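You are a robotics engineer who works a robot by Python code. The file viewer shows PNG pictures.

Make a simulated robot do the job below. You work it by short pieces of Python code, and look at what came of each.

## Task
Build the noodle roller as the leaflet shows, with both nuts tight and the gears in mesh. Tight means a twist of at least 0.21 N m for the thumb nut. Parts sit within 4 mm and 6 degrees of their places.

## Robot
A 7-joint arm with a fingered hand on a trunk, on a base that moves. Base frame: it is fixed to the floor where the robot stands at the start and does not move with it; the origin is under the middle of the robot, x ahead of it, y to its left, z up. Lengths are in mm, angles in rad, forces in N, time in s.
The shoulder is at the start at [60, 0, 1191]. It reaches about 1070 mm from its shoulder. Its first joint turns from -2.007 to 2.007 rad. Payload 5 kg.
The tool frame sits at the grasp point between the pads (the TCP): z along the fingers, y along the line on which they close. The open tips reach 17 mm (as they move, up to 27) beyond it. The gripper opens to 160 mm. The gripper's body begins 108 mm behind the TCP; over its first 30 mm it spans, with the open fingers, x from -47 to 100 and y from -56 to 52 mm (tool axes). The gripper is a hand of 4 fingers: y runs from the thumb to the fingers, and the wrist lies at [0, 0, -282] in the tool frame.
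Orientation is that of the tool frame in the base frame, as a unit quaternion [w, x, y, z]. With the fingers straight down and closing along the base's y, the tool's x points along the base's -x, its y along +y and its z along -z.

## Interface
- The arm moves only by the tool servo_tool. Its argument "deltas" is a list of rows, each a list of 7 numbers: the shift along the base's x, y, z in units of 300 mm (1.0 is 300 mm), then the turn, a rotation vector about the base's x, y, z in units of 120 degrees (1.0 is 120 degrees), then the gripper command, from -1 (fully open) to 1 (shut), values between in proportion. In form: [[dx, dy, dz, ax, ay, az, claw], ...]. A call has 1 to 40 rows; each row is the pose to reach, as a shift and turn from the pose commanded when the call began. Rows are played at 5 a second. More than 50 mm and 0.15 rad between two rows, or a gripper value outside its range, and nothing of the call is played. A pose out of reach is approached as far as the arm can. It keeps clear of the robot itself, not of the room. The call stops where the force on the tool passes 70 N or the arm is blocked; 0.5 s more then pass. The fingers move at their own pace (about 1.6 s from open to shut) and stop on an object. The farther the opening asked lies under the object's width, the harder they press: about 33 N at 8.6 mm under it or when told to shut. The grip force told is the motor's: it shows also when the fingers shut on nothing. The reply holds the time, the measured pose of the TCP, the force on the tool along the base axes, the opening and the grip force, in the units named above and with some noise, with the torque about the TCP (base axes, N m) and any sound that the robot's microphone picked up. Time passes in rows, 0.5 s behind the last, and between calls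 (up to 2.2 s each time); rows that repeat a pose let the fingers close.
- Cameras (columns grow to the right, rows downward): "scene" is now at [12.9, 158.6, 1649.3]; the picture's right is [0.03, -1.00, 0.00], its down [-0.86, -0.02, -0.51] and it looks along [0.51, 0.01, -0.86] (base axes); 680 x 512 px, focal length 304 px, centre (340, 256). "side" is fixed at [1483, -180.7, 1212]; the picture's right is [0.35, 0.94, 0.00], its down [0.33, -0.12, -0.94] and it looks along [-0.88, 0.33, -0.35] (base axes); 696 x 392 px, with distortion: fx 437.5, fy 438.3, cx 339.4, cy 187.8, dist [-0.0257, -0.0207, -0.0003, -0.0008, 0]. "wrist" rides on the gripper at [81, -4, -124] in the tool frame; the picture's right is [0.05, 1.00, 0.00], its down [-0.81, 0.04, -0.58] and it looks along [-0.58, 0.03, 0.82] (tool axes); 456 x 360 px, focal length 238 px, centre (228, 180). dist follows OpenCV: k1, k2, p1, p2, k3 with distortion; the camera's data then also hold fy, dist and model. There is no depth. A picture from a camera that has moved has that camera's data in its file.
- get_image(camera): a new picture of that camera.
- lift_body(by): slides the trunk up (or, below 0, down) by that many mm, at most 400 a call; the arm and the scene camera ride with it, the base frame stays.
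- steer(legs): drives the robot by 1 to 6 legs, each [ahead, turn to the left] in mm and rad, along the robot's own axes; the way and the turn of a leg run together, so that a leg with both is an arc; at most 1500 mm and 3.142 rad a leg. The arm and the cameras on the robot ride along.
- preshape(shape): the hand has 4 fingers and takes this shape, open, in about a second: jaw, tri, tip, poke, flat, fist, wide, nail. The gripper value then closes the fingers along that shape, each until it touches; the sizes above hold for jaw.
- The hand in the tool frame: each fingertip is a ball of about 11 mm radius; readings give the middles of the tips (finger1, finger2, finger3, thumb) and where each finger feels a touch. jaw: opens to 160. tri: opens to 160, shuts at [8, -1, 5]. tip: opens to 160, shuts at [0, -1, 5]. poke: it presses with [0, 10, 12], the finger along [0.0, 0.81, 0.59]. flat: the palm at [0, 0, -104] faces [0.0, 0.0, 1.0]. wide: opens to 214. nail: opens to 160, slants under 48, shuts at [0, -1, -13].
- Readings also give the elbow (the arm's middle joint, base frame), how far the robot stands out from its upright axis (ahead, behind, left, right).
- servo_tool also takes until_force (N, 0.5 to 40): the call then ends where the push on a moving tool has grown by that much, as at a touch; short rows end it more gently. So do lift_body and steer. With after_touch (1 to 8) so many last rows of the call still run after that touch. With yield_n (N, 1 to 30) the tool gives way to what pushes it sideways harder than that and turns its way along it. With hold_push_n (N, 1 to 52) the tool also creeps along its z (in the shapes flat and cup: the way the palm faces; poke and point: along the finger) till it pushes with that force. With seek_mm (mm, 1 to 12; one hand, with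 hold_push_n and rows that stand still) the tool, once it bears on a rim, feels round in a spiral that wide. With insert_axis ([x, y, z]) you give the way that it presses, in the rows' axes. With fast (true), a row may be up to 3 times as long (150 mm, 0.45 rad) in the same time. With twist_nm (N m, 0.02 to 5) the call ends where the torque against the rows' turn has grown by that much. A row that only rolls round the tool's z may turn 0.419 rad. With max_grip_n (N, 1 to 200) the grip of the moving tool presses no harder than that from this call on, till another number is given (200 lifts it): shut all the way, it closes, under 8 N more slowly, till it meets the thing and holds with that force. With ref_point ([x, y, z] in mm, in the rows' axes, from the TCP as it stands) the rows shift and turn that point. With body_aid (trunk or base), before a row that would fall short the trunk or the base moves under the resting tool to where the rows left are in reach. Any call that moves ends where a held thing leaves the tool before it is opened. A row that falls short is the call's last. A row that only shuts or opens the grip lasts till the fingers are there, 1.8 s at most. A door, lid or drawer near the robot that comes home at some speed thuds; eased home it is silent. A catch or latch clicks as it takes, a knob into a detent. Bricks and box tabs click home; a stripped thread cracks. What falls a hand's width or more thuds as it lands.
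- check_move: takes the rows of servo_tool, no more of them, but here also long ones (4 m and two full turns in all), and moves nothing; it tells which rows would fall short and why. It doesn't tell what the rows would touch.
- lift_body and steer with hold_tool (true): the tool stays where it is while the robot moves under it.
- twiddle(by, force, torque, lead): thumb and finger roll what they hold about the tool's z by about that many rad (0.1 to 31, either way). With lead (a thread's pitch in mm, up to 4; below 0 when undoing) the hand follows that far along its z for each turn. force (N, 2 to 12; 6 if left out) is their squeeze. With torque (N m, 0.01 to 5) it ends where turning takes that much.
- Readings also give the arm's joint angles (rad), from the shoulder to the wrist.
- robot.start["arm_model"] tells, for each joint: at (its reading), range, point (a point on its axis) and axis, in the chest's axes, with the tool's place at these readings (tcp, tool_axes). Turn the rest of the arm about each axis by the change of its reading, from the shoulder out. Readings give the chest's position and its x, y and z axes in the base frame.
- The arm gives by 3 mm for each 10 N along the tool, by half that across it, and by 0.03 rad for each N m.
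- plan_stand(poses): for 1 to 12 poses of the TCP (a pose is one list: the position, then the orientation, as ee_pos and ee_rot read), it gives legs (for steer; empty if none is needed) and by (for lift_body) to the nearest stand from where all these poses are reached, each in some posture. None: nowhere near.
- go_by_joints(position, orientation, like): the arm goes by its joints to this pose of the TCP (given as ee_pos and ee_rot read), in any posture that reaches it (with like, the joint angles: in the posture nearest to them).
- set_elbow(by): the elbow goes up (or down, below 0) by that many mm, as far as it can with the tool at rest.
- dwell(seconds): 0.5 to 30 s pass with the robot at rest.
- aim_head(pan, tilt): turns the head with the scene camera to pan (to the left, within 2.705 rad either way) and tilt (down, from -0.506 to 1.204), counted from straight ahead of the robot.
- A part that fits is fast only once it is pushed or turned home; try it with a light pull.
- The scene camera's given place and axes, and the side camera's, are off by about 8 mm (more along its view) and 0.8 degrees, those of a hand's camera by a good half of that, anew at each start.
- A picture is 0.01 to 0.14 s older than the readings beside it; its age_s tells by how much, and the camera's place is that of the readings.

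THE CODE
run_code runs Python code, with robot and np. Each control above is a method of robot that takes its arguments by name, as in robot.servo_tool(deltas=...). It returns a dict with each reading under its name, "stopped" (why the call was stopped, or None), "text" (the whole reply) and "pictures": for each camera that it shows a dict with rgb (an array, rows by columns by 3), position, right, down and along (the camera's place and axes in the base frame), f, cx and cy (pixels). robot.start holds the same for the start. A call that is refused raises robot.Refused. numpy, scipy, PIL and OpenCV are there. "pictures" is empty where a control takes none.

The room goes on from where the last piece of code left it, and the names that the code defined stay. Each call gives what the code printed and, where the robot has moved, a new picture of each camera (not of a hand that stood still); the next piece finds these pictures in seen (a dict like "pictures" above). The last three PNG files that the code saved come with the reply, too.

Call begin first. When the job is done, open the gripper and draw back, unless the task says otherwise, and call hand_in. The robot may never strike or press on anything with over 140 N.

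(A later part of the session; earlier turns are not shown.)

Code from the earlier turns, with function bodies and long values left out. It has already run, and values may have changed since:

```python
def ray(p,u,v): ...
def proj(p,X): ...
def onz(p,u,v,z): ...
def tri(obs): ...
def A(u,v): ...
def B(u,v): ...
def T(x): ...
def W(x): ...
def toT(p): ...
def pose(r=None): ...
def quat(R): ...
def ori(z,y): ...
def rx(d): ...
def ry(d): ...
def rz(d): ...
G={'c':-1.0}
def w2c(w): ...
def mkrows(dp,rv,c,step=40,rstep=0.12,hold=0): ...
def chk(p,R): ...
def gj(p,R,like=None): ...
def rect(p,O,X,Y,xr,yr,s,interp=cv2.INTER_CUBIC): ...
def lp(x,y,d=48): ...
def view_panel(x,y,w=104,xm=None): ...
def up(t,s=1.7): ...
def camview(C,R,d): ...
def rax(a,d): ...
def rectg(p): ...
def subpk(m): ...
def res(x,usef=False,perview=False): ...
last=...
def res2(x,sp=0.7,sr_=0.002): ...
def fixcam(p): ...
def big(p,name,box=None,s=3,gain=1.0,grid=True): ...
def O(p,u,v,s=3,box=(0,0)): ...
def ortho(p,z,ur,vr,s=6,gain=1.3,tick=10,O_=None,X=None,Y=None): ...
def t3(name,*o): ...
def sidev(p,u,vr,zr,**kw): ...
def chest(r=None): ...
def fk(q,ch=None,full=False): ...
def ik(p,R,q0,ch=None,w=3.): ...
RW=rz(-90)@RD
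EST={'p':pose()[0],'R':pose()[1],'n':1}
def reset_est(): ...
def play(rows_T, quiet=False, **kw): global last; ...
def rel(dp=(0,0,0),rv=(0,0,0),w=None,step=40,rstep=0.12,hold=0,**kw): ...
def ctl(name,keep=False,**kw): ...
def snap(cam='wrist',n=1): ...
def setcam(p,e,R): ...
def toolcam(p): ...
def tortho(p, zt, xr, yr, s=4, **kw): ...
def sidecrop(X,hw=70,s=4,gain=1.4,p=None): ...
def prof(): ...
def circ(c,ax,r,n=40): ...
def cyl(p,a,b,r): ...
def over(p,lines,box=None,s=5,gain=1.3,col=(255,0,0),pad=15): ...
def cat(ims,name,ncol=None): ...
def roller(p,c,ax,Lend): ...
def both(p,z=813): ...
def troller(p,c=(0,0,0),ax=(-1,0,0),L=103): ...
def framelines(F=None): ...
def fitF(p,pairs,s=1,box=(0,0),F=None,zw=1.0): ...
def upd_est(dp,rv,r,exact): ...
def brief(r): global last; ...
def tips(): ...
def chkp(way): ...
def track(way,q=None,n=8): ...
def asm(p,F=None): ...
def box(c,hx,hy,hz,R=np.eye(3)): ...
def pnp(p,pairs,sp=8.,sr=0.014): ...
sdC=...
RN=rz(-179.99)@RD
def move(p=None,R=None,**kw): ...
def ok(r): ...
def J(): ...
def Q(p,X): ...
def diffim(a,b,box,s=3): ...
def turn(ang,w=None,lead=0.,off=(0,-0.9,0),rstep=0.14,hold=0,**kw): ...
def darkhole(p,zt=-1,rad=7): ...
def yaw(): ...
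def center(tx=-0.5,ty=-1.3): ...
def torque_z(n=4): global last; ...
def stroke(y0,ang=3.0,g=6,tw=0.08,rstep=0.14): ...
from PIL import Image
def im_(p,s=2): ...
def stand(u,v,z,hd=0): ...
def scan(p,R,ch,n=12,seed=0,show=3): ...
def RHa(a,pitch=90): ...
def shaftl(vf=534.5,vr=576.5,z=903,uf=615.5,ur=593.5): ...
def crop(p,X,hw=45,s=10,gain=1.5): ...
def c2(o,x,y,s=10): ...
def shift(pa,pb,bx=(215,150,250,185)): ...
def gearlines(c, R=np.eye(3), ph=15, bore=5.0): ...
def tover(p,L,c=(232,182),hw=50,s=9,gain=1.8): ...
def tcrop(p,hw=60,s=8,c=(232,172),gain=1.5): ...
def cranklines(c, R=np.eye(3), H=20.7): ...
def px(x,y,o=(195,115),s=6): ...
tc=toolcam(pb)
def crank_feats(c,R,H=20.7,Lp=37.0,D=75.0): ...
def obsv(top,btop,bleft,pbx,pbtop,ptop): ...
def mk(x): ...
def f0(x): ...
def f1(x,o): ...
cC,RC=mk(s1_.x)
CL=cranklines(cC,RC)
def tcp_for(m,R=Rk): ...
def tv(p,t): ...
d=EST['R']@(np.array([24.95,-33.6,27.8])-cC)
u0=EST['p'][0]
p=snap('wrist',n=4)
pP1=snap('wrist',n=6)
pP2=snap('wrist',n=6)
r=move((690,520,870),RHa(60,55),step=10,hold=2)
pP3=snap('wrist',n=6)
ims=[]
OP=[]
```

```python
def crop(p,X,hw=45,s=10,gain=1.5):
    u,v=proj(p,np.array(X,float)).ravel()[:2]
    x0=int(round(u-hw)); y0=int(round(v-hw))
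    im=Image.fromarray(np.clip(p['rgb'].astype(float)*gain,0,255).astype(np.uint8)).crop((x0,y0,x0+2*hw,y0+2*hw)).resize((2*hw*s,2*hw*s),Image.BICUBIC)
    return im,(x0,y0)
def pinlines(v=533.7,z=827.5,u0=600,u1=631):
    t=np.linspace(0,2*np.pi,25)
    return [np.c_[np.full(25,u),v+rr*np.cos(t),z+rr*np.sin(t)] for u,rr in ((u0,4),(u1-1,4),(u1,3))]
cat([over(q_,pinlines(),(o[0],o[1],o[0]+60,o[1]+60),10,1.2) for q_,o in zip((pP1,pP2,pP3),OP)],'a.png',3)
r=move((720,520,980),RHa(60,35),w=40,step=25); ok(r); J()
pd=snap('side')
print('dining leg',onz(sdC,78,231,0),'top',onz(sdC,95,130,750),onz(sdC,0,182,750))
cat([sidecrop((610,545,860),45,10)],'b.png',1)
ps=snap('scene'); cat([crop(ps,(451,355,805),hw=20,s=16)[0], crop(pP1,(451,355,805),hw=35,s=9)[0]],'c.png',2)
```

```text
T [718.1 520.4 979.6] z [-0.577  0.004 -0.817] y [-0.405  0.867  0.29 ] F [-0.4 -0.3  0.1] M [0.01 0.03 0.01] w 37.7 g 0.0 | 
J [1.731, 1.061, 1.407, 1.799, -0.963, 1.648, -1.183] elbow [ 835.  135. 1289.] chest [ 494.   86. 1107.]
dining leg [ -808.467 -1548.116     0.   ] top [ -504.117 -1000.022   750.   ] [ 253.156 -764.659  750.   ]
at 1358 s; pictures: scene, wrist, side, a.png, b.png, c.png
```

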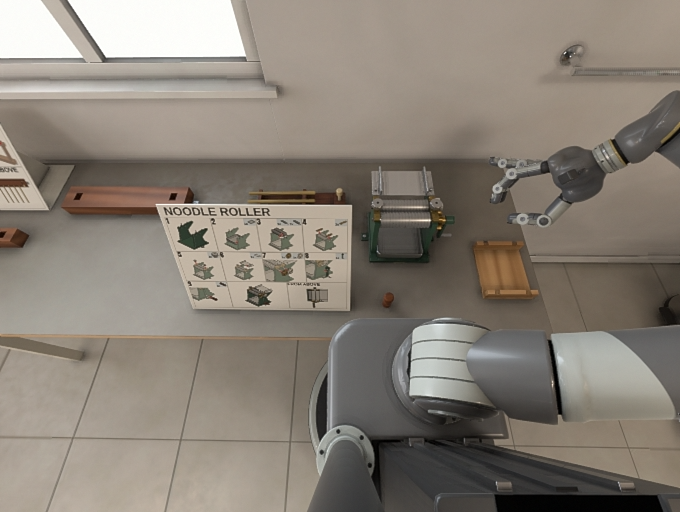

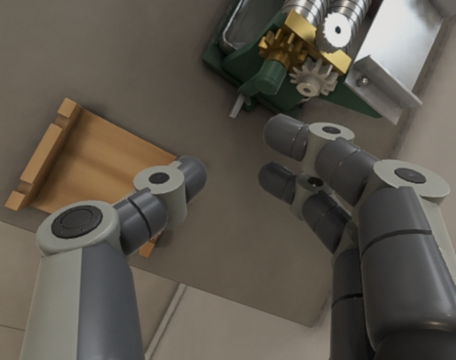

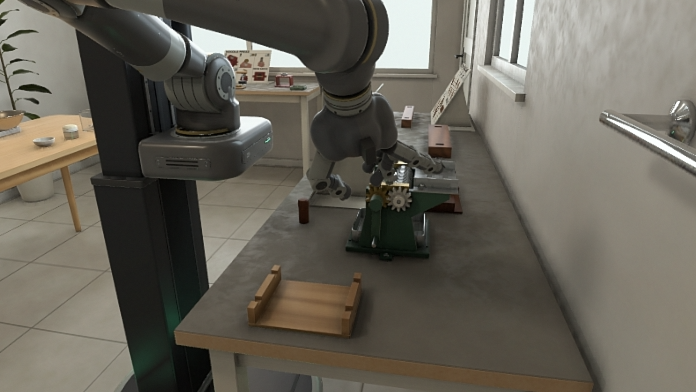

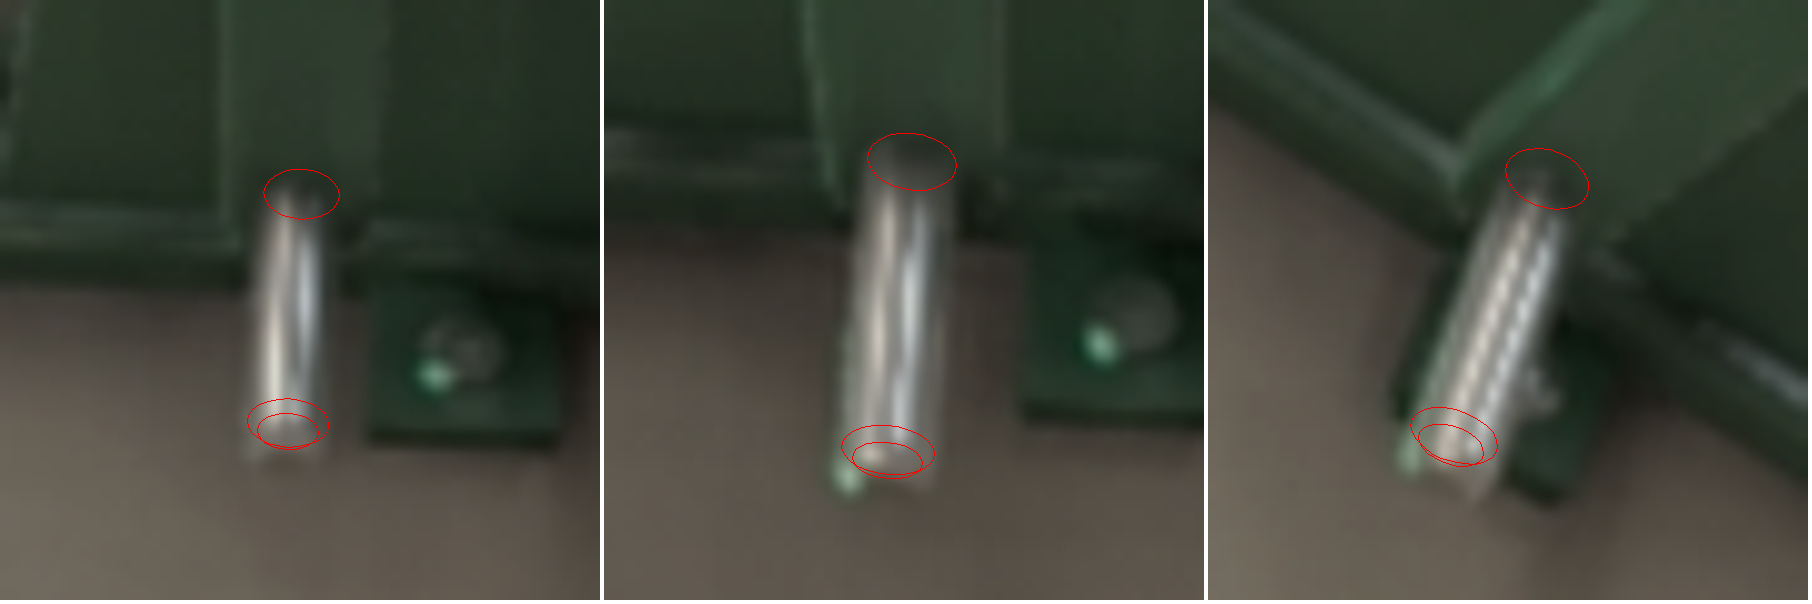

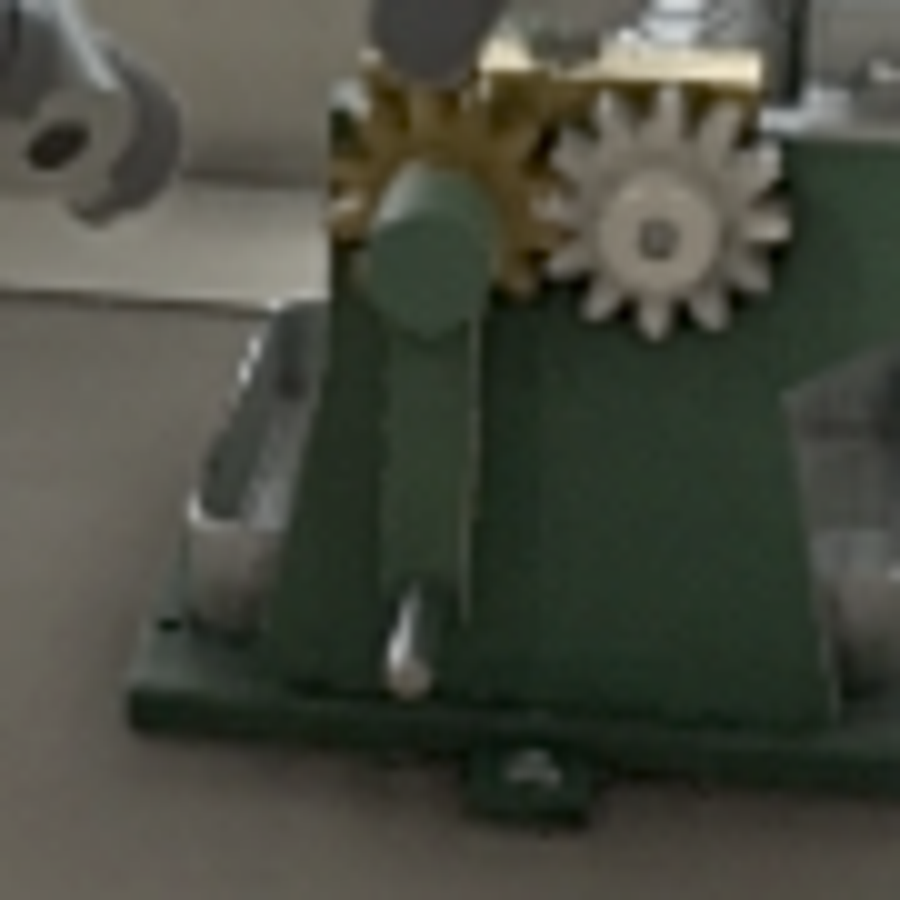

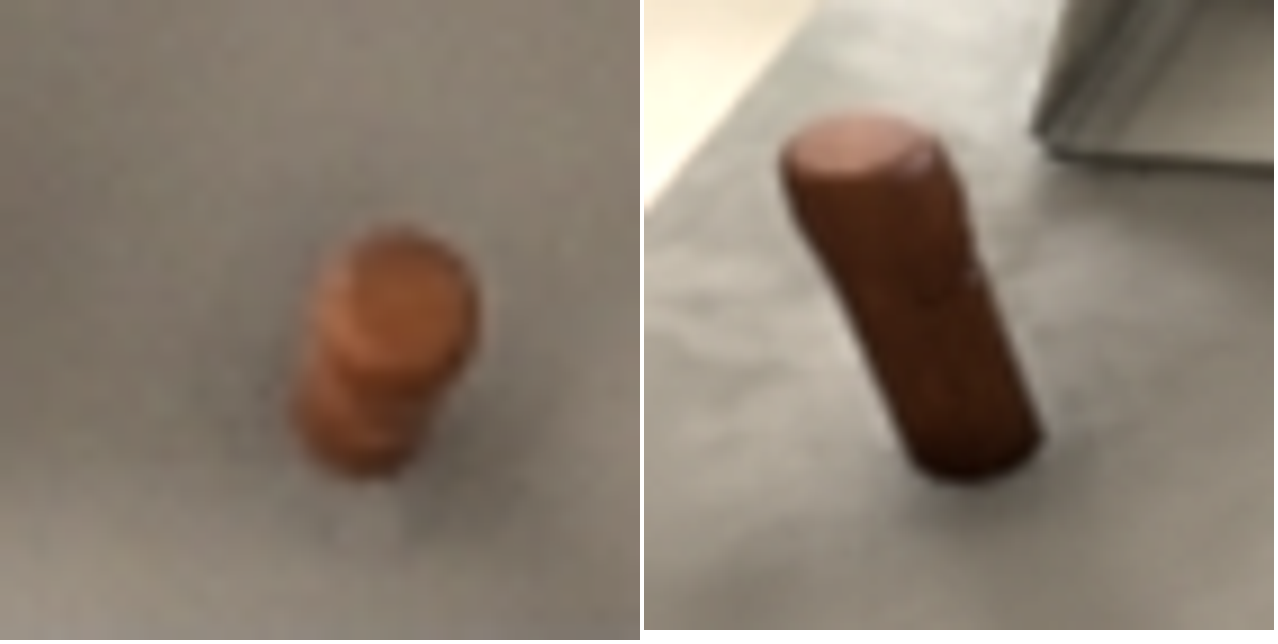

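```python
r=ctl('steer',legs=[[-200,0]]); print(r['stopped']); reset_est(); J()
r=ctl('preshape',shape='tip'); G['c']=-1
def Rknob(camdeg,slant=35,lean=2.5):
    # camera side towards camdeg (from +u), hand leaning to that side by slant
    return rz(camdeg-180)@RW@ry(slant)@rx(-lean)
Rt_=Rknob(0); print(Rt_)
for cd in (-40,0,25):
    print(cd); scan(np.array([451,355,813.]),Rknob(cd),chest(),n=9)
print('insert'); scan(np.array([640,534,826.]),RHa(90,55),chest(),n=9)
```

```text
T [721.2 320.1 981.2] z [-0.57   0.002 -0.822] y [-0.408  0.868  0.285] F [ 0.6 -0.1  0.3] M [0.01 0.02 0.02] w 38.9 g 0.0 | 
None
J [1.73, 1.056, 1.407, 1.799, -0.965, 1.648, -1.182] elbow [ 839.  -67. 1292.] chest [ 498. -113. 1108.]
T [721.4 322.4 981.4] z [-0.571  0.    -0.821] y [-0.409  0.867  0.285] F [0.9 0.4 1. ] M [ 0.01 -0.04  0.01] w 158.8 g 0.1 | 
[[ 0.819 -0.025  0.573]
 [ 0.    -0.999 -0.044]
 [ 0.574  0.036 -0.818]]
-40
   [-1.2   1.86 -1.65  1.79  0.4   2.28  2.36] elbow [ 163.  115. 1000.]
   [-0.71  0.87 -0.55  1.79 -0.25  1.3  -2.64] elbow [ 301.  199. 1331.]
   [-0.29  0.78  0.    1.79 -0.68  1.34 -2.3 ] elbow [ 408.  235. 1354.]
   [ 0.14  0.87  0.55  1.79 -1.13  1.54 -2.07] elbow [ 516.  266. 1331.]
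   [ 0.5   1.21  1.1   1.79 -1.75  2.01 -2.  ] elbow [ 637.  290. 1227.]
0
   [-1.49  1.97 -1.65  2.05  0.74  1.88  2.  ] elbow [143.  10. 960.]
   [-1.33  1.13 -1.1   2.05  0.31  0.98  2.85] elbow [ 156.   62. 1257.]
   [-0.92  0.76 -0.55  2.05 -0.45  0.88 -2.72] elbow [ 276.  138. 1365.]
   [-0.45  0.67  0.    2.05 -0.97  1.04 -2.38] elbow [ 377.  191. 1386.]
   [ 0.03  0.76  0.55  2.05 -1.39  1.33 -2.23] elbow [ 480.  239. 1365.]
   [ 0.44  1.13  1.1   2.05 -2.    1.93 -2.3 ] elbow [ 613.  288. 1256.]
25
   [-1.66  2.12 -1.65  2.25  1.02  1.8   1.62] elbow [163. -47. 908.]
   [-1.46  1.06 -1.1   2.25  0.51  0.59  2.56] elbow [ 155.   16. 1280.]
   [-1.    0.67 -0.55  2.25 -0.74  0.57 -2.6 ] elbow [ 280.  107. 1389.]
   [-0.5   0.59  0.    2.25 -1.27  0.83 -2.31] elbow [ 375.  164. 1407.]
   [ 0.    0.68  0.55  2.25 -1.62  1.17 -2.26] elbow [ 473.  215. 1389.]
   [ 0.46  1.06  1.1   2.25 -2.15  1.81 -2.44] elbow [ 616.  276. 1280.]
insert
   [ 0.08  1.49 -1.1   1.1   0.43  2.84 -2.35] elbow [ 559.  331. 1121.]
   [ 0.3   1.26 -0.55  1.1   0.44  2.18 -1.8 ] elbow [ 623.  305. 1193.]
   [ 0.58  1.19  0.    1.1   0.18  1.85 -1.47] elbow [ 698.  262. 1216.]
   [ 0.87  1.26  0.55  1.1  -0.22  1.66 -1.15] elbow [ 768.  213. 1193.]
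   [ 1.08  1.49  1.1   1.1  -0.79  1.66 -0.84] elbow [ 818.  166. 1121.]
   [ 1.14  1.82  1.65  1.1  -1.49  1.91 -0.67] elbow [ 820.  143. 1015.]
   [ 1.03  2.11  2.2   1.1  -2.23  2.34 -0.79] elbow [772. 156. 929.]
at 1361 s; pictures: scene, wrist, side
```

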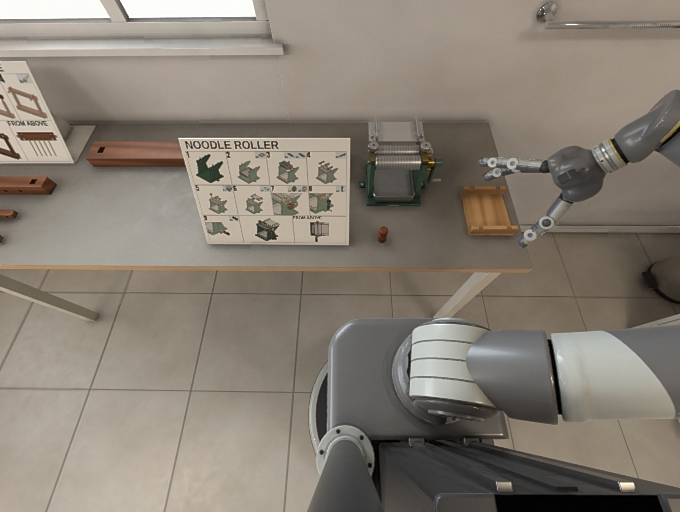

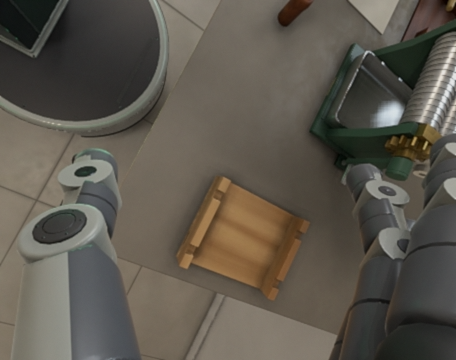

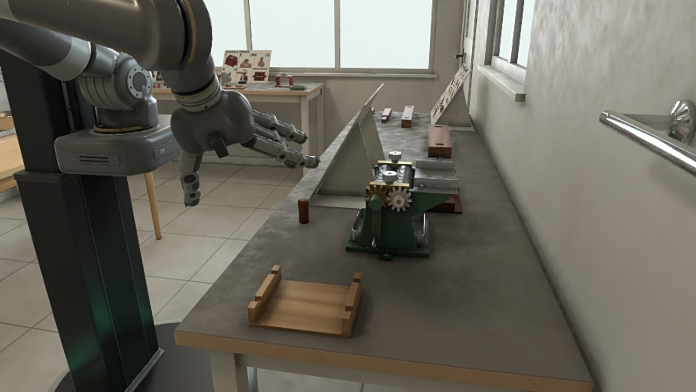

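```python
def Rknob(camdeg,slant=35,lean=2.5):
    return rz(camdeg-180)@RW@rx(-lean)@ry(-slant)
print(Rknob(0), Rknob(0).T@[0,0,-1])
for cd in (-45,-20,0,25):
    print(cd); scan(np.array([451,355,813.]),Rknob(cd),chest(),n=9)
```

```text
[[ 0.819  0.    -0.574]
 [-0.025 -0.999 -0.036]
 [-0.573  0.044 -0.818]] [ 0.573 -0.044  0.818]
-45
   [-0.8   0.99 -1.1   2.51  1.49  1.6   1.72] elbow [ 280.  203. 1305.]
   [-0.28  0.58 -0.55  2.51  1.61  0.97  1.73] elbow [ 448.  184. 1413.]
   [0.26 0.5  0.   2.51 1.7  0.65 1.69] elbow [ 551.  161. 1428.]
   [0.8  0.58 0.55 2.51 1.9  0.35 1.54] elbow [ 651.  132. 1413.]
   [ 1.32  0.99  1.1   2.51 -2.1   0.31 -0.94] elbow [ 809.   70. 1305.]
-20
   [-0.68  1.04 -1.1   2.32  1.12  1.76  1.41] elbow [ 305.  234. 1287.]
   [-0.2   0.65 -0.55  2.32  1.12  1.11  1.67] elbow [ 461.  206. 1396.]
   [0.31 0.56 0.   2.32 1.02 0.77 1.87] elbow [ 566.  177. 1414.]
   [0.82 0.65 0.55 2.32 0.7  0.47 2.26] elbow [ 670.  143. 1396.]
   [ 1.29  1.04  1.1   2.32 -0.9   0.46 -2.58] elbow [ 815.   79. 1287.]
   [ 1.51  2.2   1.65  2.32 -2.27  1.83 -2.6 ] elbow [807.  10. 882.]
0
   [-0.64  1.09 -1.1   2.16  0.88  1.87  1.2 ] elbow [ 310.  248. 1269.]
   [-0.2   0.71 -0.55  2.16  0.82  1.24  1.58] elbow [ 457.  224. 1378.]
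   [0.28 0.63 0.   2.16 0.62 0.93 1.88] elbow [ 566.  197. 1398.]
   [0.77 0.71 0.55 2.16 0.21 0.71 2.33] elbow [ 674.  164. 1378.]
   [ 1.39  2.04  1.65  2.16 -2.02  1.81 -2.93] elbow [829.  53. 935.]
25
   [-0.64  1.16 -1.1   1.97  0.63  1.97  0.95] elbow [ 304.  256. 1247.]
   [-0.25  0.8  -0.55  1.97  0.51  1.4   1.41] elbow [ 439.  243. 1354.]
   [0.21 0.71 0.   1.97 0.25 1.14 1.77] elbow [ 552.  224. 1376.]
   [ 0.67  0.8   0.55  1.97 -0.16  1.01  2.19] elbow [ 663.  198. 1354.]
   [ 1.06  1.16  1.1   1.97 -0.89  1.15  2.73] elbow [ 793.  158. 1247.]
   [ 1.21  1.93  1.65  1.97 -1.93  1.97  2.87] elbow [821. 117. 975.]
at 1361 s; pictures: none, as the robot has not moved
```

```python
r=move((660,350,1000),RW,w=44,step=25); ok(r); J()
r=ctl('set_elbow',by=1420-last['elbow'][2]); J(); reset_est()
way=[((600,350,980),RN),((540,350,950),Rknob(30,10)),((490,355,890),Rknob(0,25)),((475,355,860),Rknob(0))]
print(chkp(way+[((451,355,813),Rknob(0))]))
for p_,R_ in way[:3]:
    r=move(p_,R_,step=25); ok(r); J()
r=rel(hold=2); pN1=snap('wrist',n=4)
r=move(*way[3],step=10,hold=2); ok(r); J()
pN2=snap('wrist',n=4)
a,oa=crop(pN1,(451,355,805),hw=45,s=9,gain=2); b,ob=crop(pN2,(451,355,805),hw=45,s=9,gain=2); print(oa,ob)
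cat([a,b],'a.png',2)
```

```text
T [660.6 348.  999.6] z [-0.001 -0.002 -1.   ] y [ 0.004  1.    -0.002] F [0.1 0.3 0.3] M [-0.02 -0.01 -0.04] w 50.9 g 5.4 | 
J [1.585, 0.553, 1.45, 2.07, -0.984, 1.285, -0.175] elbow [ 706.  -11. 1433.] chest [ 496. -112. 1108.]
T [661.1 347.9 999.4] z [-0.004  0.001 -1.   ] y [0.002 1.    0.001] F [ 1.3  0.2 -0.5] M [0.   0.04 0.01] w 44.7 g 0.2 | 
J [1.593, 0.6, 1.484, 2.068, -1.042, 1.319, -0.147] elbow [ 720.  -17. 1424.] chest [ 497. -113. 1108.]
every row is in reach
T [599.4 350.7 980.4] z [ 0.003 -0.006 -1.   ] y [1.    0.    0.003] F [-0.2 -0.6 -0.2] M [-0.01  0.03 -0.04] w 45.2 g 0.1 | 
J [1.351, 0.339, 1.23, 2.136, -0.698, 1.093, 1.4] elbow [ 626.   15. 1467.] chest [ 497. -112. 1107.]
T [539.6 349.5 949.1] z [-0.134 -0.118 -0.984] y [ 0.498 -0.866  0.036] F [-0.2 -0.1  0.4] M [-0.04  0.06 -0.03] w 45.2 g 0.0 | 
J [1.031, 0.396, 0.963, 2.093, -0.548, 1.127, 2.398] elbow [ 621.   64. 1456.] chest [ 497. -113. 1107.]
T [490.5 355.9 888.7] z [-0.424 -0.041 -0.905] y [ 0.003 -0.999  0.044] F [ 0.3  0.4 -0.7] M [-0.01  0.01 -0.03] w 45.2 g 0.1 | 
J [1.018, 0.552, 0.859, 2.164, -0.204, 0.852, 2.714] elbow [ 672.   93. 1423.] chest [ 497. -112. 1108.]
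T [490.2 356.  888.7] z [-0.424 -0.041 -0.905] y [ 0.003 -0.999  0.044] Fm [-0.   0.   0.2] M [0.02 0.   0.04] w 45.2 g 0.1 | 
T [474.1 355.9 860.8] z [-0.575 -0.036 -0.817] y [ 0.002 -0.999  0.043] Fm [-0.3  0.1  0.3] M [ 0.01 -0.01 -0.01] w 45.2 g 0.1 | 
J [1.077, 0.731, 0.864, 2.149, -0.145, 0.813, 2.602] elbow [ 724.  110. 1380.] chest [ 497. -112. 1108.]
(183, 78) (185, 80)
at 1373 s; pictures: scene, wrist, side, a.png
```

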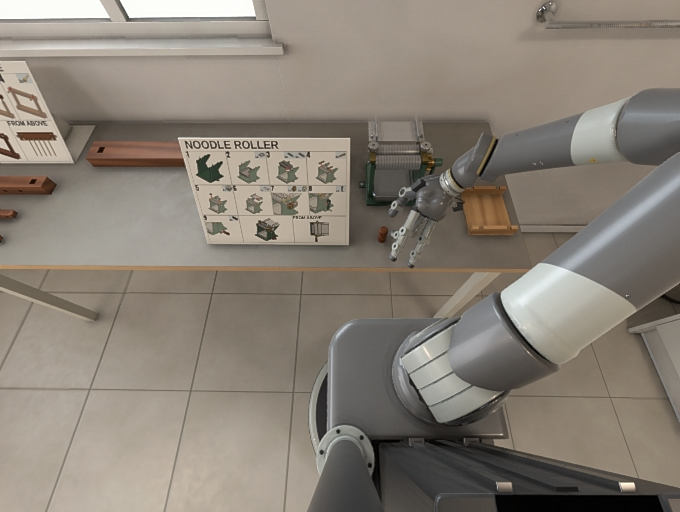

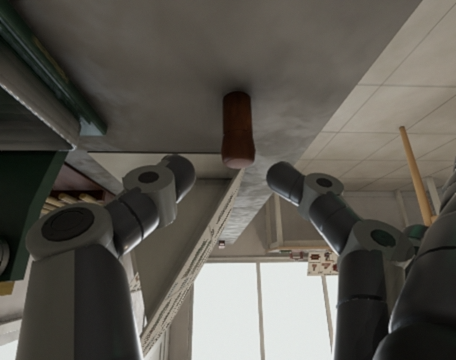

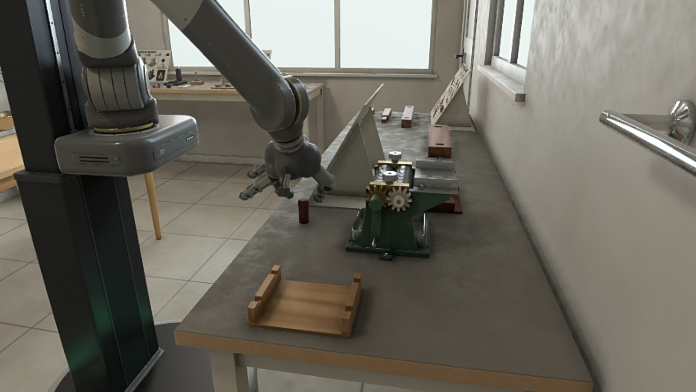

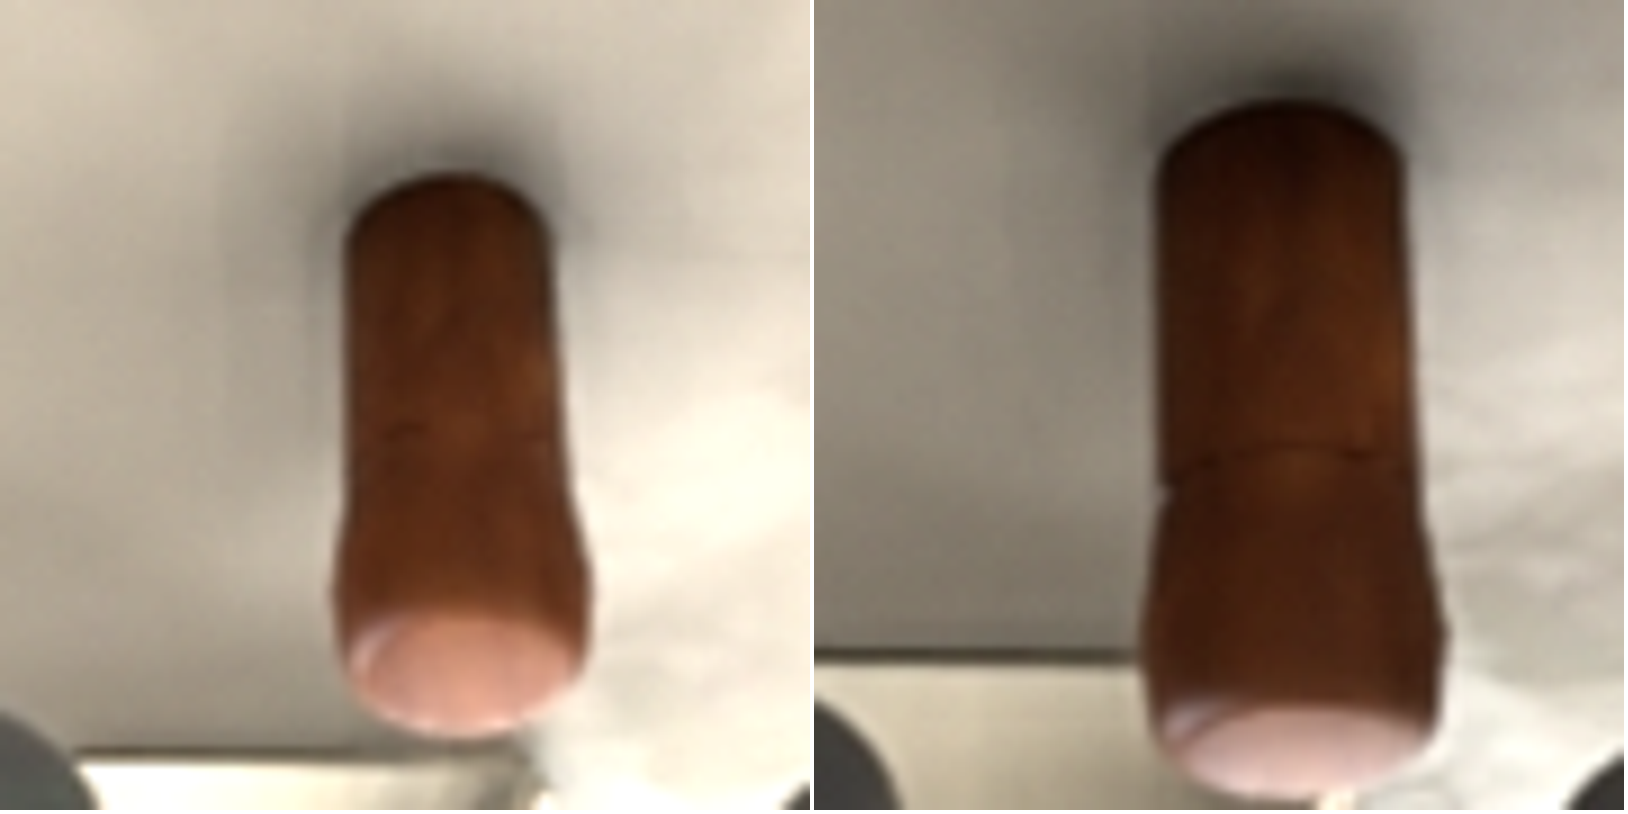

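```python
import inspect
o1=(183,78); o2=(185,80)
X=tri([(pN1,*c2(o1,465,675,9)),(pN2,*c2(o2,483,750,9))])
print(X)
for z in (826,829,832):
    print(z,onz(pN1,*c2(o1,465,675,9),z),onz(pN2,*c2(o2,483,750,9),z))
print(onz(pN1,*c2(o1,452,173,9),779.3),onz(pN2,*c2(o2,468,100,9),779.3))
pw=snap('wrist',3); ps=snap('side',3); pc=snap('scene',2)
im_(pw,2).save('w.png'); im_(ps,2).save('s.png'); im_(pc,2).save('c.png')
```

```text
(array([445.797, 349.572, 834.657]), [0.4, 0.4])
826 [434.053 348.917 826.   ] [426.419 347.36  826.   ]
829 [438.11  349.291 829.   ] [433.148 347.98  829.   ]
832 [442.166 349.665 832.   ] [439.877 348.599 832.   ]
[459.651 350.582 779.3  ] [460.34  350.233 779.3  ]
at 1373 s; pictures: w.png, s.png, c.png
```

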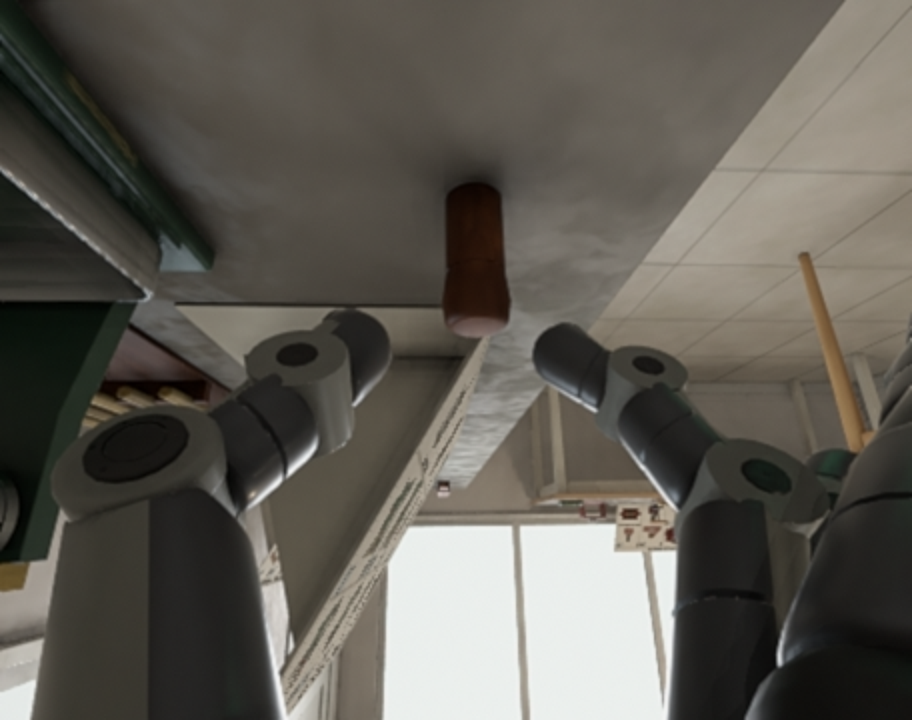

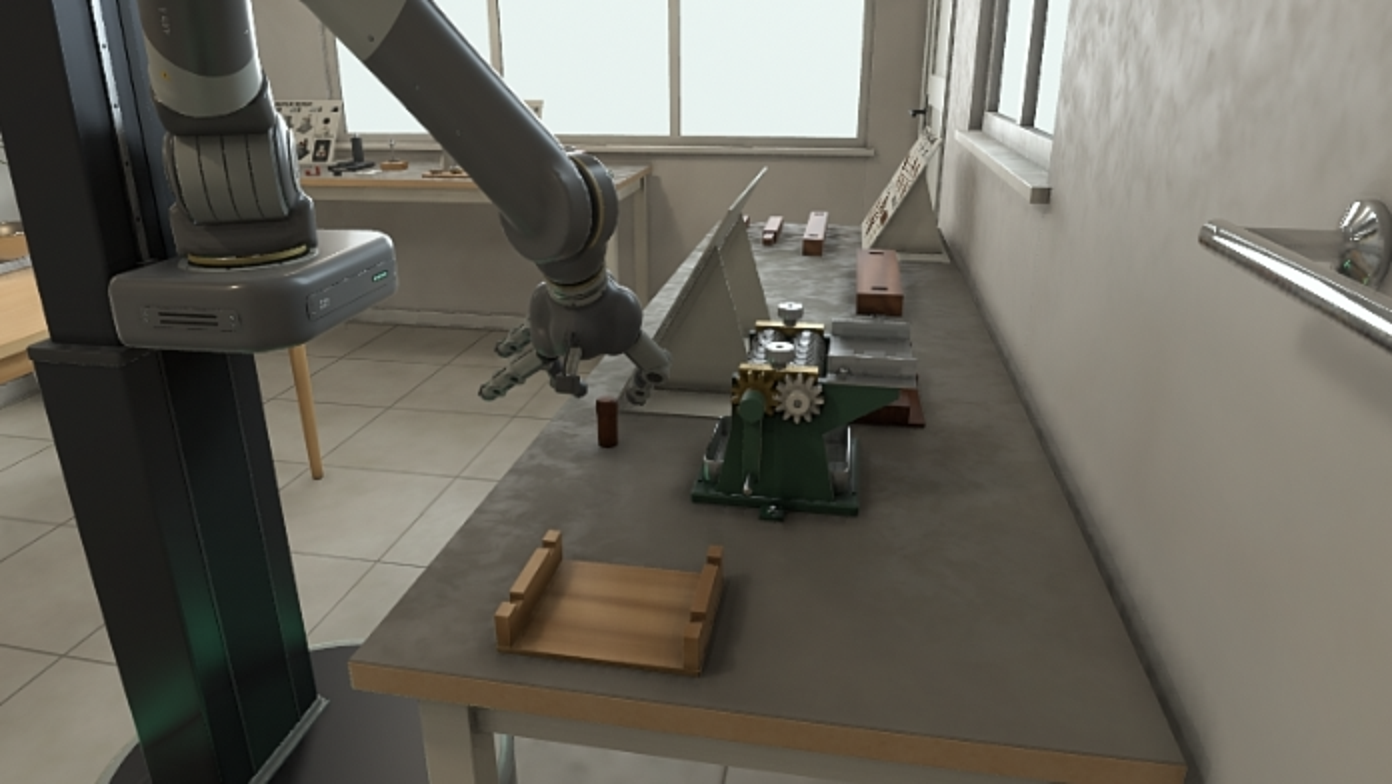

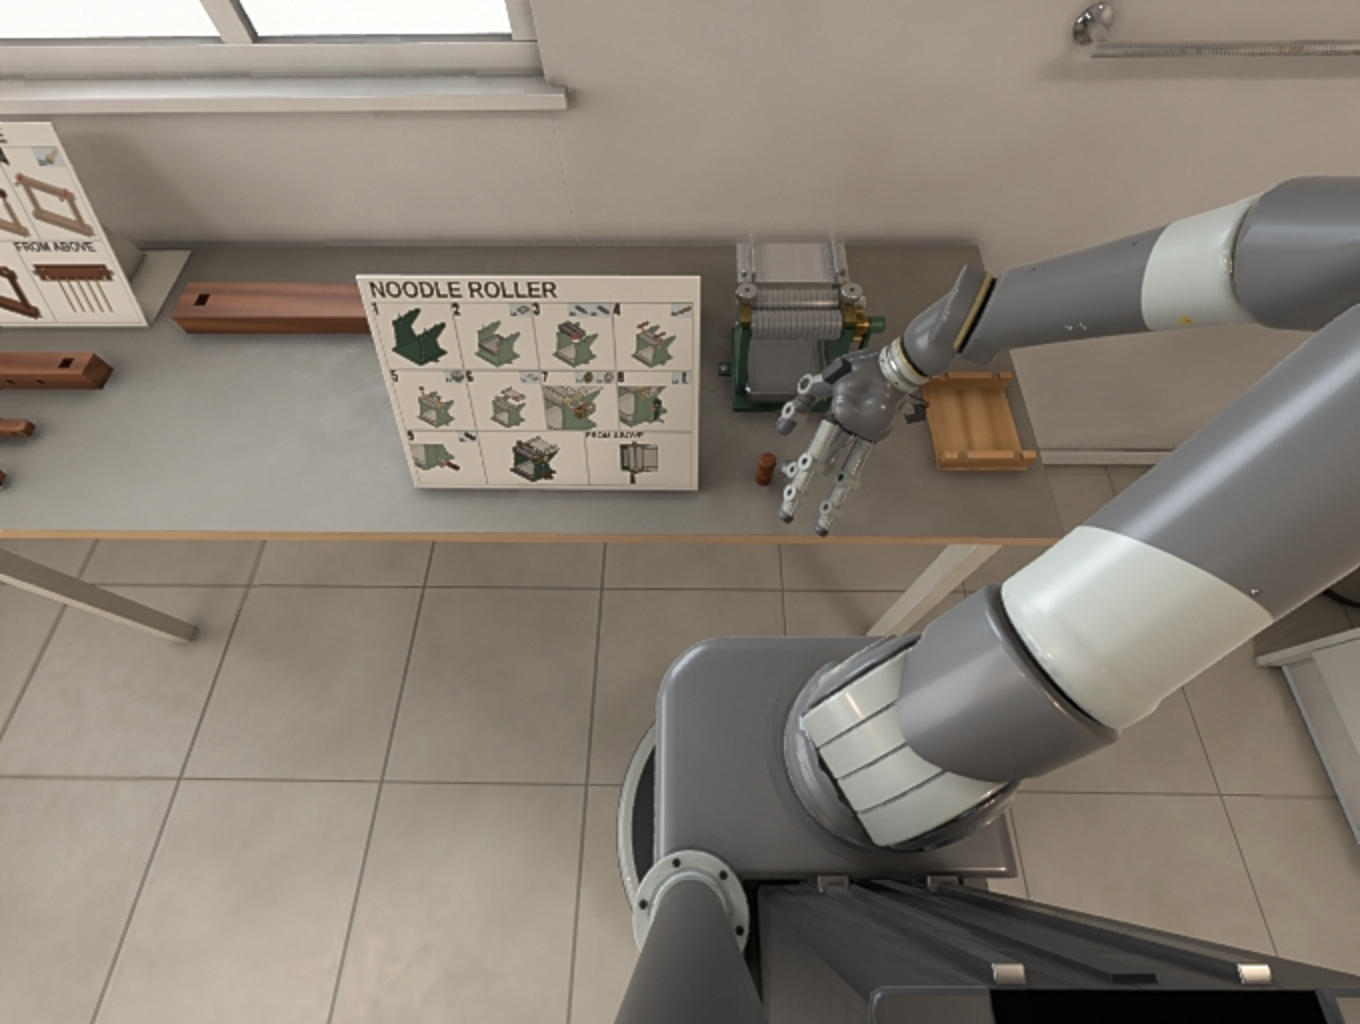

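```python
def circ(u,v,z,r,n=36):
    a=np.linspace(0,2*np.pi,n+1)
    return np.stack([u+r*np.cos(a),v+r*np.sin(a),np.full(n+1,z)],1)
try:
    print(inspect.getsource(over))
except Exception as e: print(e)
print(pinlines())
ims=[]
for p in (pN1,pN2,pw):
    L=[circ(450,350.3,779.3,10),circ(450,350.3,809.3,10),circ(450,350.3,829.3,11)]
    ims.append(over(p,L,s=8,gain=2.0))
cat(ims,'k.png')
im,o=sidecrop(np.array([450,350,805.]),hw=25,s=14,p=ps) if False else (None,None)
print(type(sidecrop(np.array([450,350,805.]),hw=25,s=14,p=ps)))
```

```text
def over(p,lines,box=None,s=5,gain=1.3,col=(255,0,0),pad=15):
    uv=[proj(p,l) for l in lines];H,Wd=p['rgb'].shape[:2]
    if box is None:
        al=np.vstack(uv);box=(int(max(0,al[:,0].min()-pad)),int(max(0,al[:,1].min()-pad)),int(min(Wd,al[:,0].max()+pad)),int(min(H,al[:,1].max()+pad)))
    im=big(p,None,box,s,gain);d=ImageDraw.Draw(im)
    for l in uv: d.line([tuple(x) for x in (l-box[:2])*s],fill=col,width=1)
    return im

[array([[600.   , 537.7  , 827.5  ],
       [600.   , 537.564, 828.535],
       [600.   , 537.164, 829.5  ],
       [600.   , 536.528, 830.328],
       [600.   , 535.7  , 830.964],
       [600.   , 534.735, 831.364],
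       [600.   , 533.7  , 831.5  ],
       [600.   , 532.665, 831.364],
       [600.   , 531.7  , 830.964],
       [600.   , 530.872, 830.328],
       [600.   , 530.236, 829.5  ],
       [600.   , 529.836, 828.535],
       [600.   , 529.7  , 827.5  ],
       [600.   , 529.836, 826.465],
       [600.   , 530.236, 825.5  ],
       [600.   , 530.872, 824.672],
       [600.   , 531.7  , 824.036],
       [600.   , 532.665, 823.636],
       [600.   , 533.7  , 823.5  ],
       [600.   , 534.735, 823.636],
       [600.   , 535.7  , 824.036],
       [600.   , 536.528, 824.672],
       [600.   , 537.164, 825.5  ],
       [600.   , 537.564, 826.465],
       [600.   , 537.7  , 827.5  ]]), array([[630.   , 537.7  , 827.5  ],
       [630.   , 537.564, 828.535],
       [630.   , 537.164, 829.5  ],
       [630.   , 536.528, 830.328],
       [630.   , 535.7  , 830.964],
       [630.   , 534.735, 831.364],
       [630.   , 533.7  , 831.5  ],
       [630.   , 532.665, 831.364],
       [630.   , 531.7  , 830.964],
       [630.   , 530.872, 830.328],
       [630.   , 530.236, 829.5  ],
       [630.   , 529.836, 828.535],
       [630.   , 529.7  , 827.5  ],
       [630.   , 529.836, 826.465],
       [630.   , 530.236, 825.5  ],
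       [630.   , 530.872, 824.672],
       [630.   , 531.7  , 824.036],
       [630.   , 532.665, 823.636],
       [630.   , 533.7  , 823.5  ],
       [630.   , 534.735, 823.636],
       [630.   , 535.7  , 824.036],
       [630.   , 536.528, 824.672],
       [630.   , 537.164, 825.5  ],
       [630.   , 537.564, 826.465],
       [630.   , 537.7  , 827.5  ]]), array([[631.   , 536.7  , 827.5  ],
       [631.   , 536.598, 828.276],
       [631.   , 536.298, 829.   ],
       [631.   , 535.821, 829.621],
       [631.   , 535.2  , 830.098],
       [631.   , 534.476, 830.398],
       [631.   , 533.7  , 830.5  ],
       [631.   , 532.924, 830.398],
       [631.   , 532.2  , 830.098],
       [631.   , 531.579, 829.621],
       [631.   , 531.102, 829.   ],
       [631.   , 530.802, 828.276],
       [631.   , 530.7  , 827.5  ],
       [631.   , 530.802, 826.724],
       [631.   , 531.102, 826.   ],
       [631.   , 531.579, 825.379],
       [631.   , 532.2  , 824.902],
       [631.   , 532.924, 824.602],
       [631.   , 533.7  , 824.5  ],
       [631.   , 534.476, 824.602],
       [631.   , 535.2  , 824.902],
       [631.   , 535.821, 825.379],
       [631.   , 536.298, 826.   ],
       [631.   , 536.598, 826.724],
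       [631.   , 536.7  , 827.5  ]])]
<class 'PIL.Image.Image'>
at 1373 s; pictures: k.png
```

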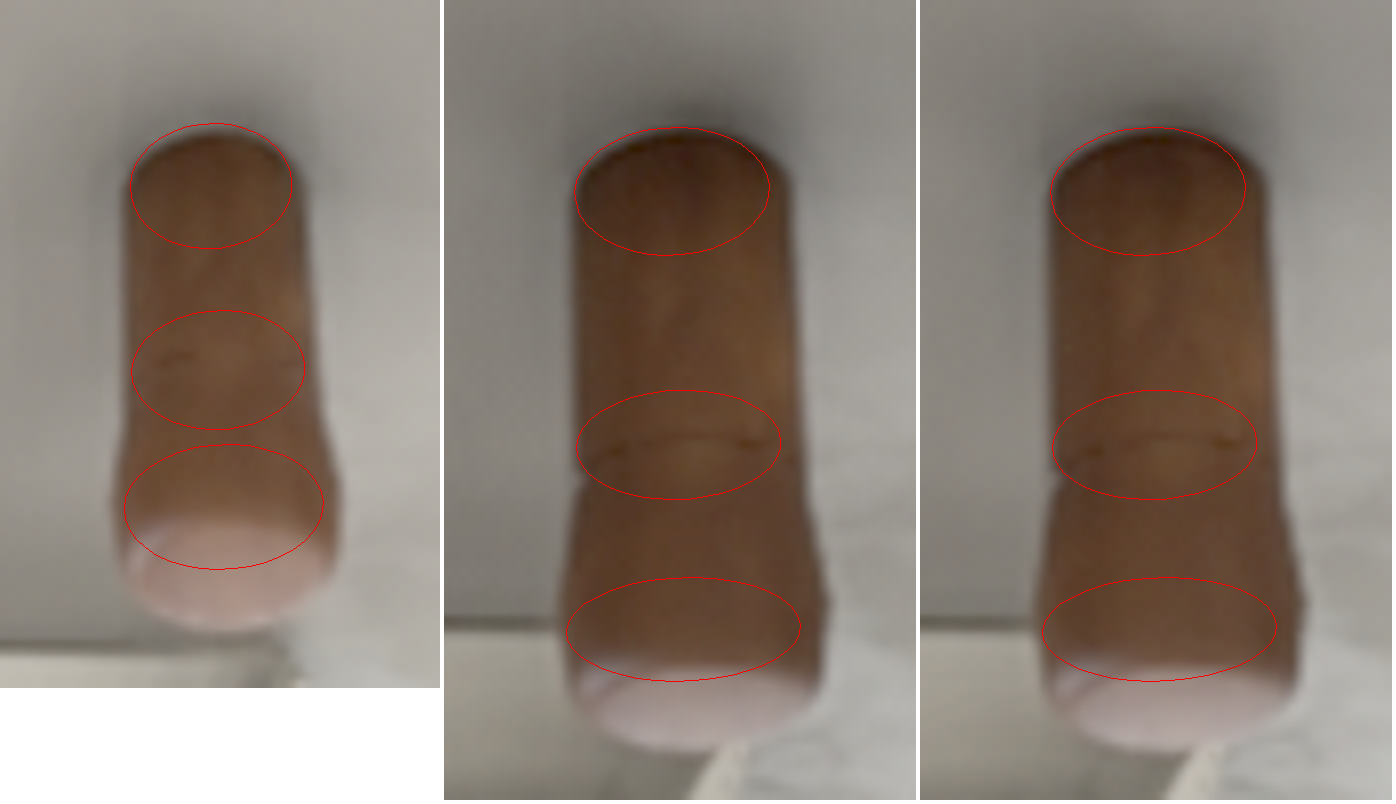

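```python
def knobL(u,v,z0=779.3,r=11,h1=34,h2=48,h3=56,r2=12.5,r3=10):
    return [circ(u,v,z0,r),circ(u,v,z0+h1,r),circ(u,v,z0+h2,r2),circ(u,v,z0+h3,r3)]
ims=[]
for p in (pN1,pw):
    ims.append(over(p,knobL(448,349.5),s=8,gain=2.0))
ims.append(over(ps,knobL(448,349.5),s=12,gain=2.0,pad=12))
cat(ims,'k.png')
```

```text
at 1373 s; pictures: k.png
```

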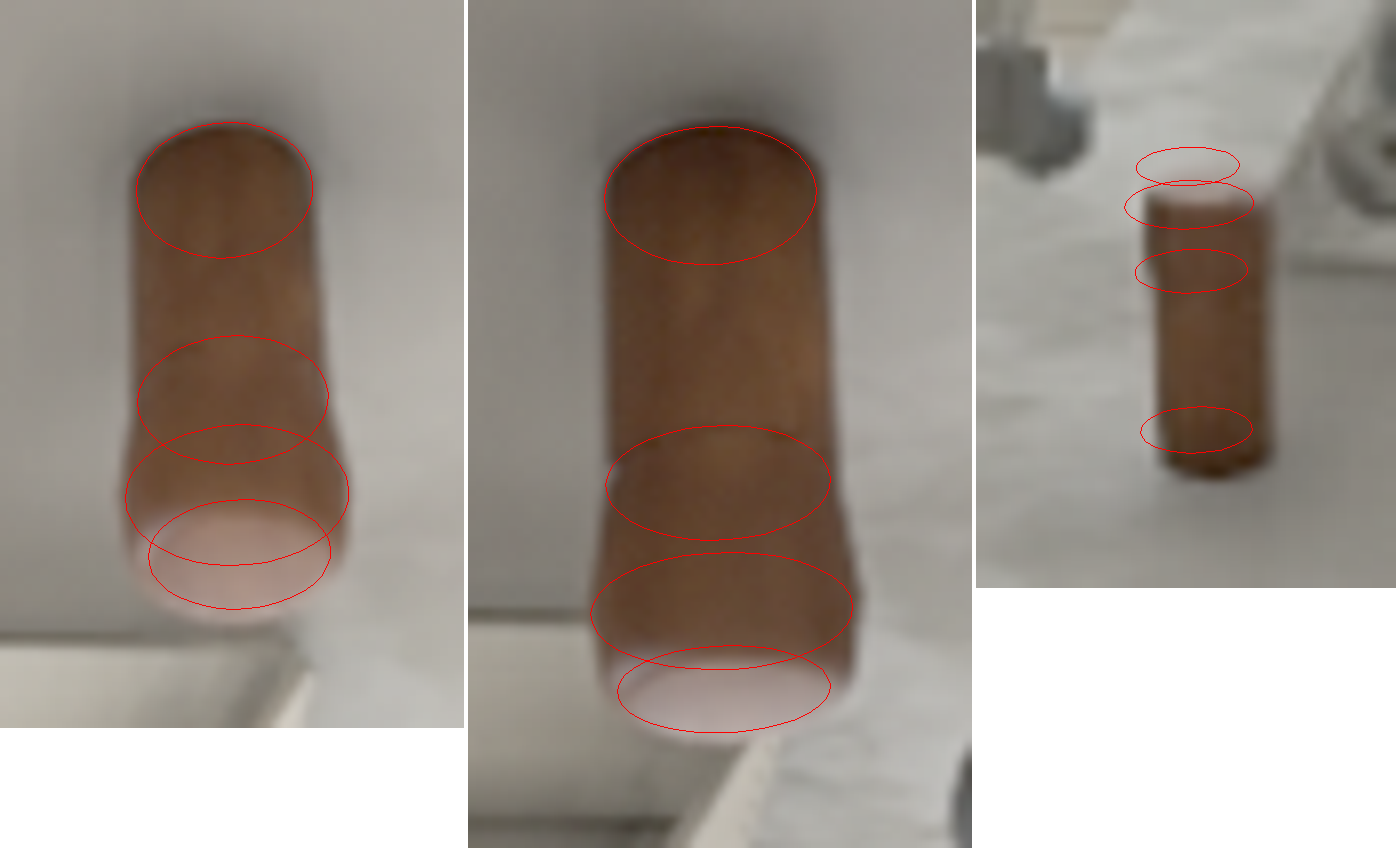

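```python
Rk=Rknob(0)
PIN_T=np.array([0,-0.6,4.9])
tgt=np.array([448,349.3,810.])-Rk@PIN_T
print(tgt)
r=move(tgt-Rk[:,2]*22,Rk,w=48,step=12,until_force=4,hold=2)
pA=snap('wrist',3)
im1=over(pA,knobL(448,349.3,h3=57.5),s=7,gain=2.0,pad=40)
im1.save('k.png')
print(EST['p'],tips())
```

```text
[450.811 348.876 814.036]
T [463.8 348.7 832.1] z [-0.575 -0.036 -0.817] y [ 0.002 -0.999  0.043] Fm [-0.3  0.5 -0.6] M [-0.04  0.   -0.01] w 48.2 g 0.1 | 
tips [[30.1, 124.6, -15.3], [0.6, 34.6, 6.2], [-29.2, 125.3, -15.1], [-0.7, -37.0, 4.1]]
[463.513 349.472 832.052] None
at 1374 s; pictures: scene, wrist, side, k.png
```

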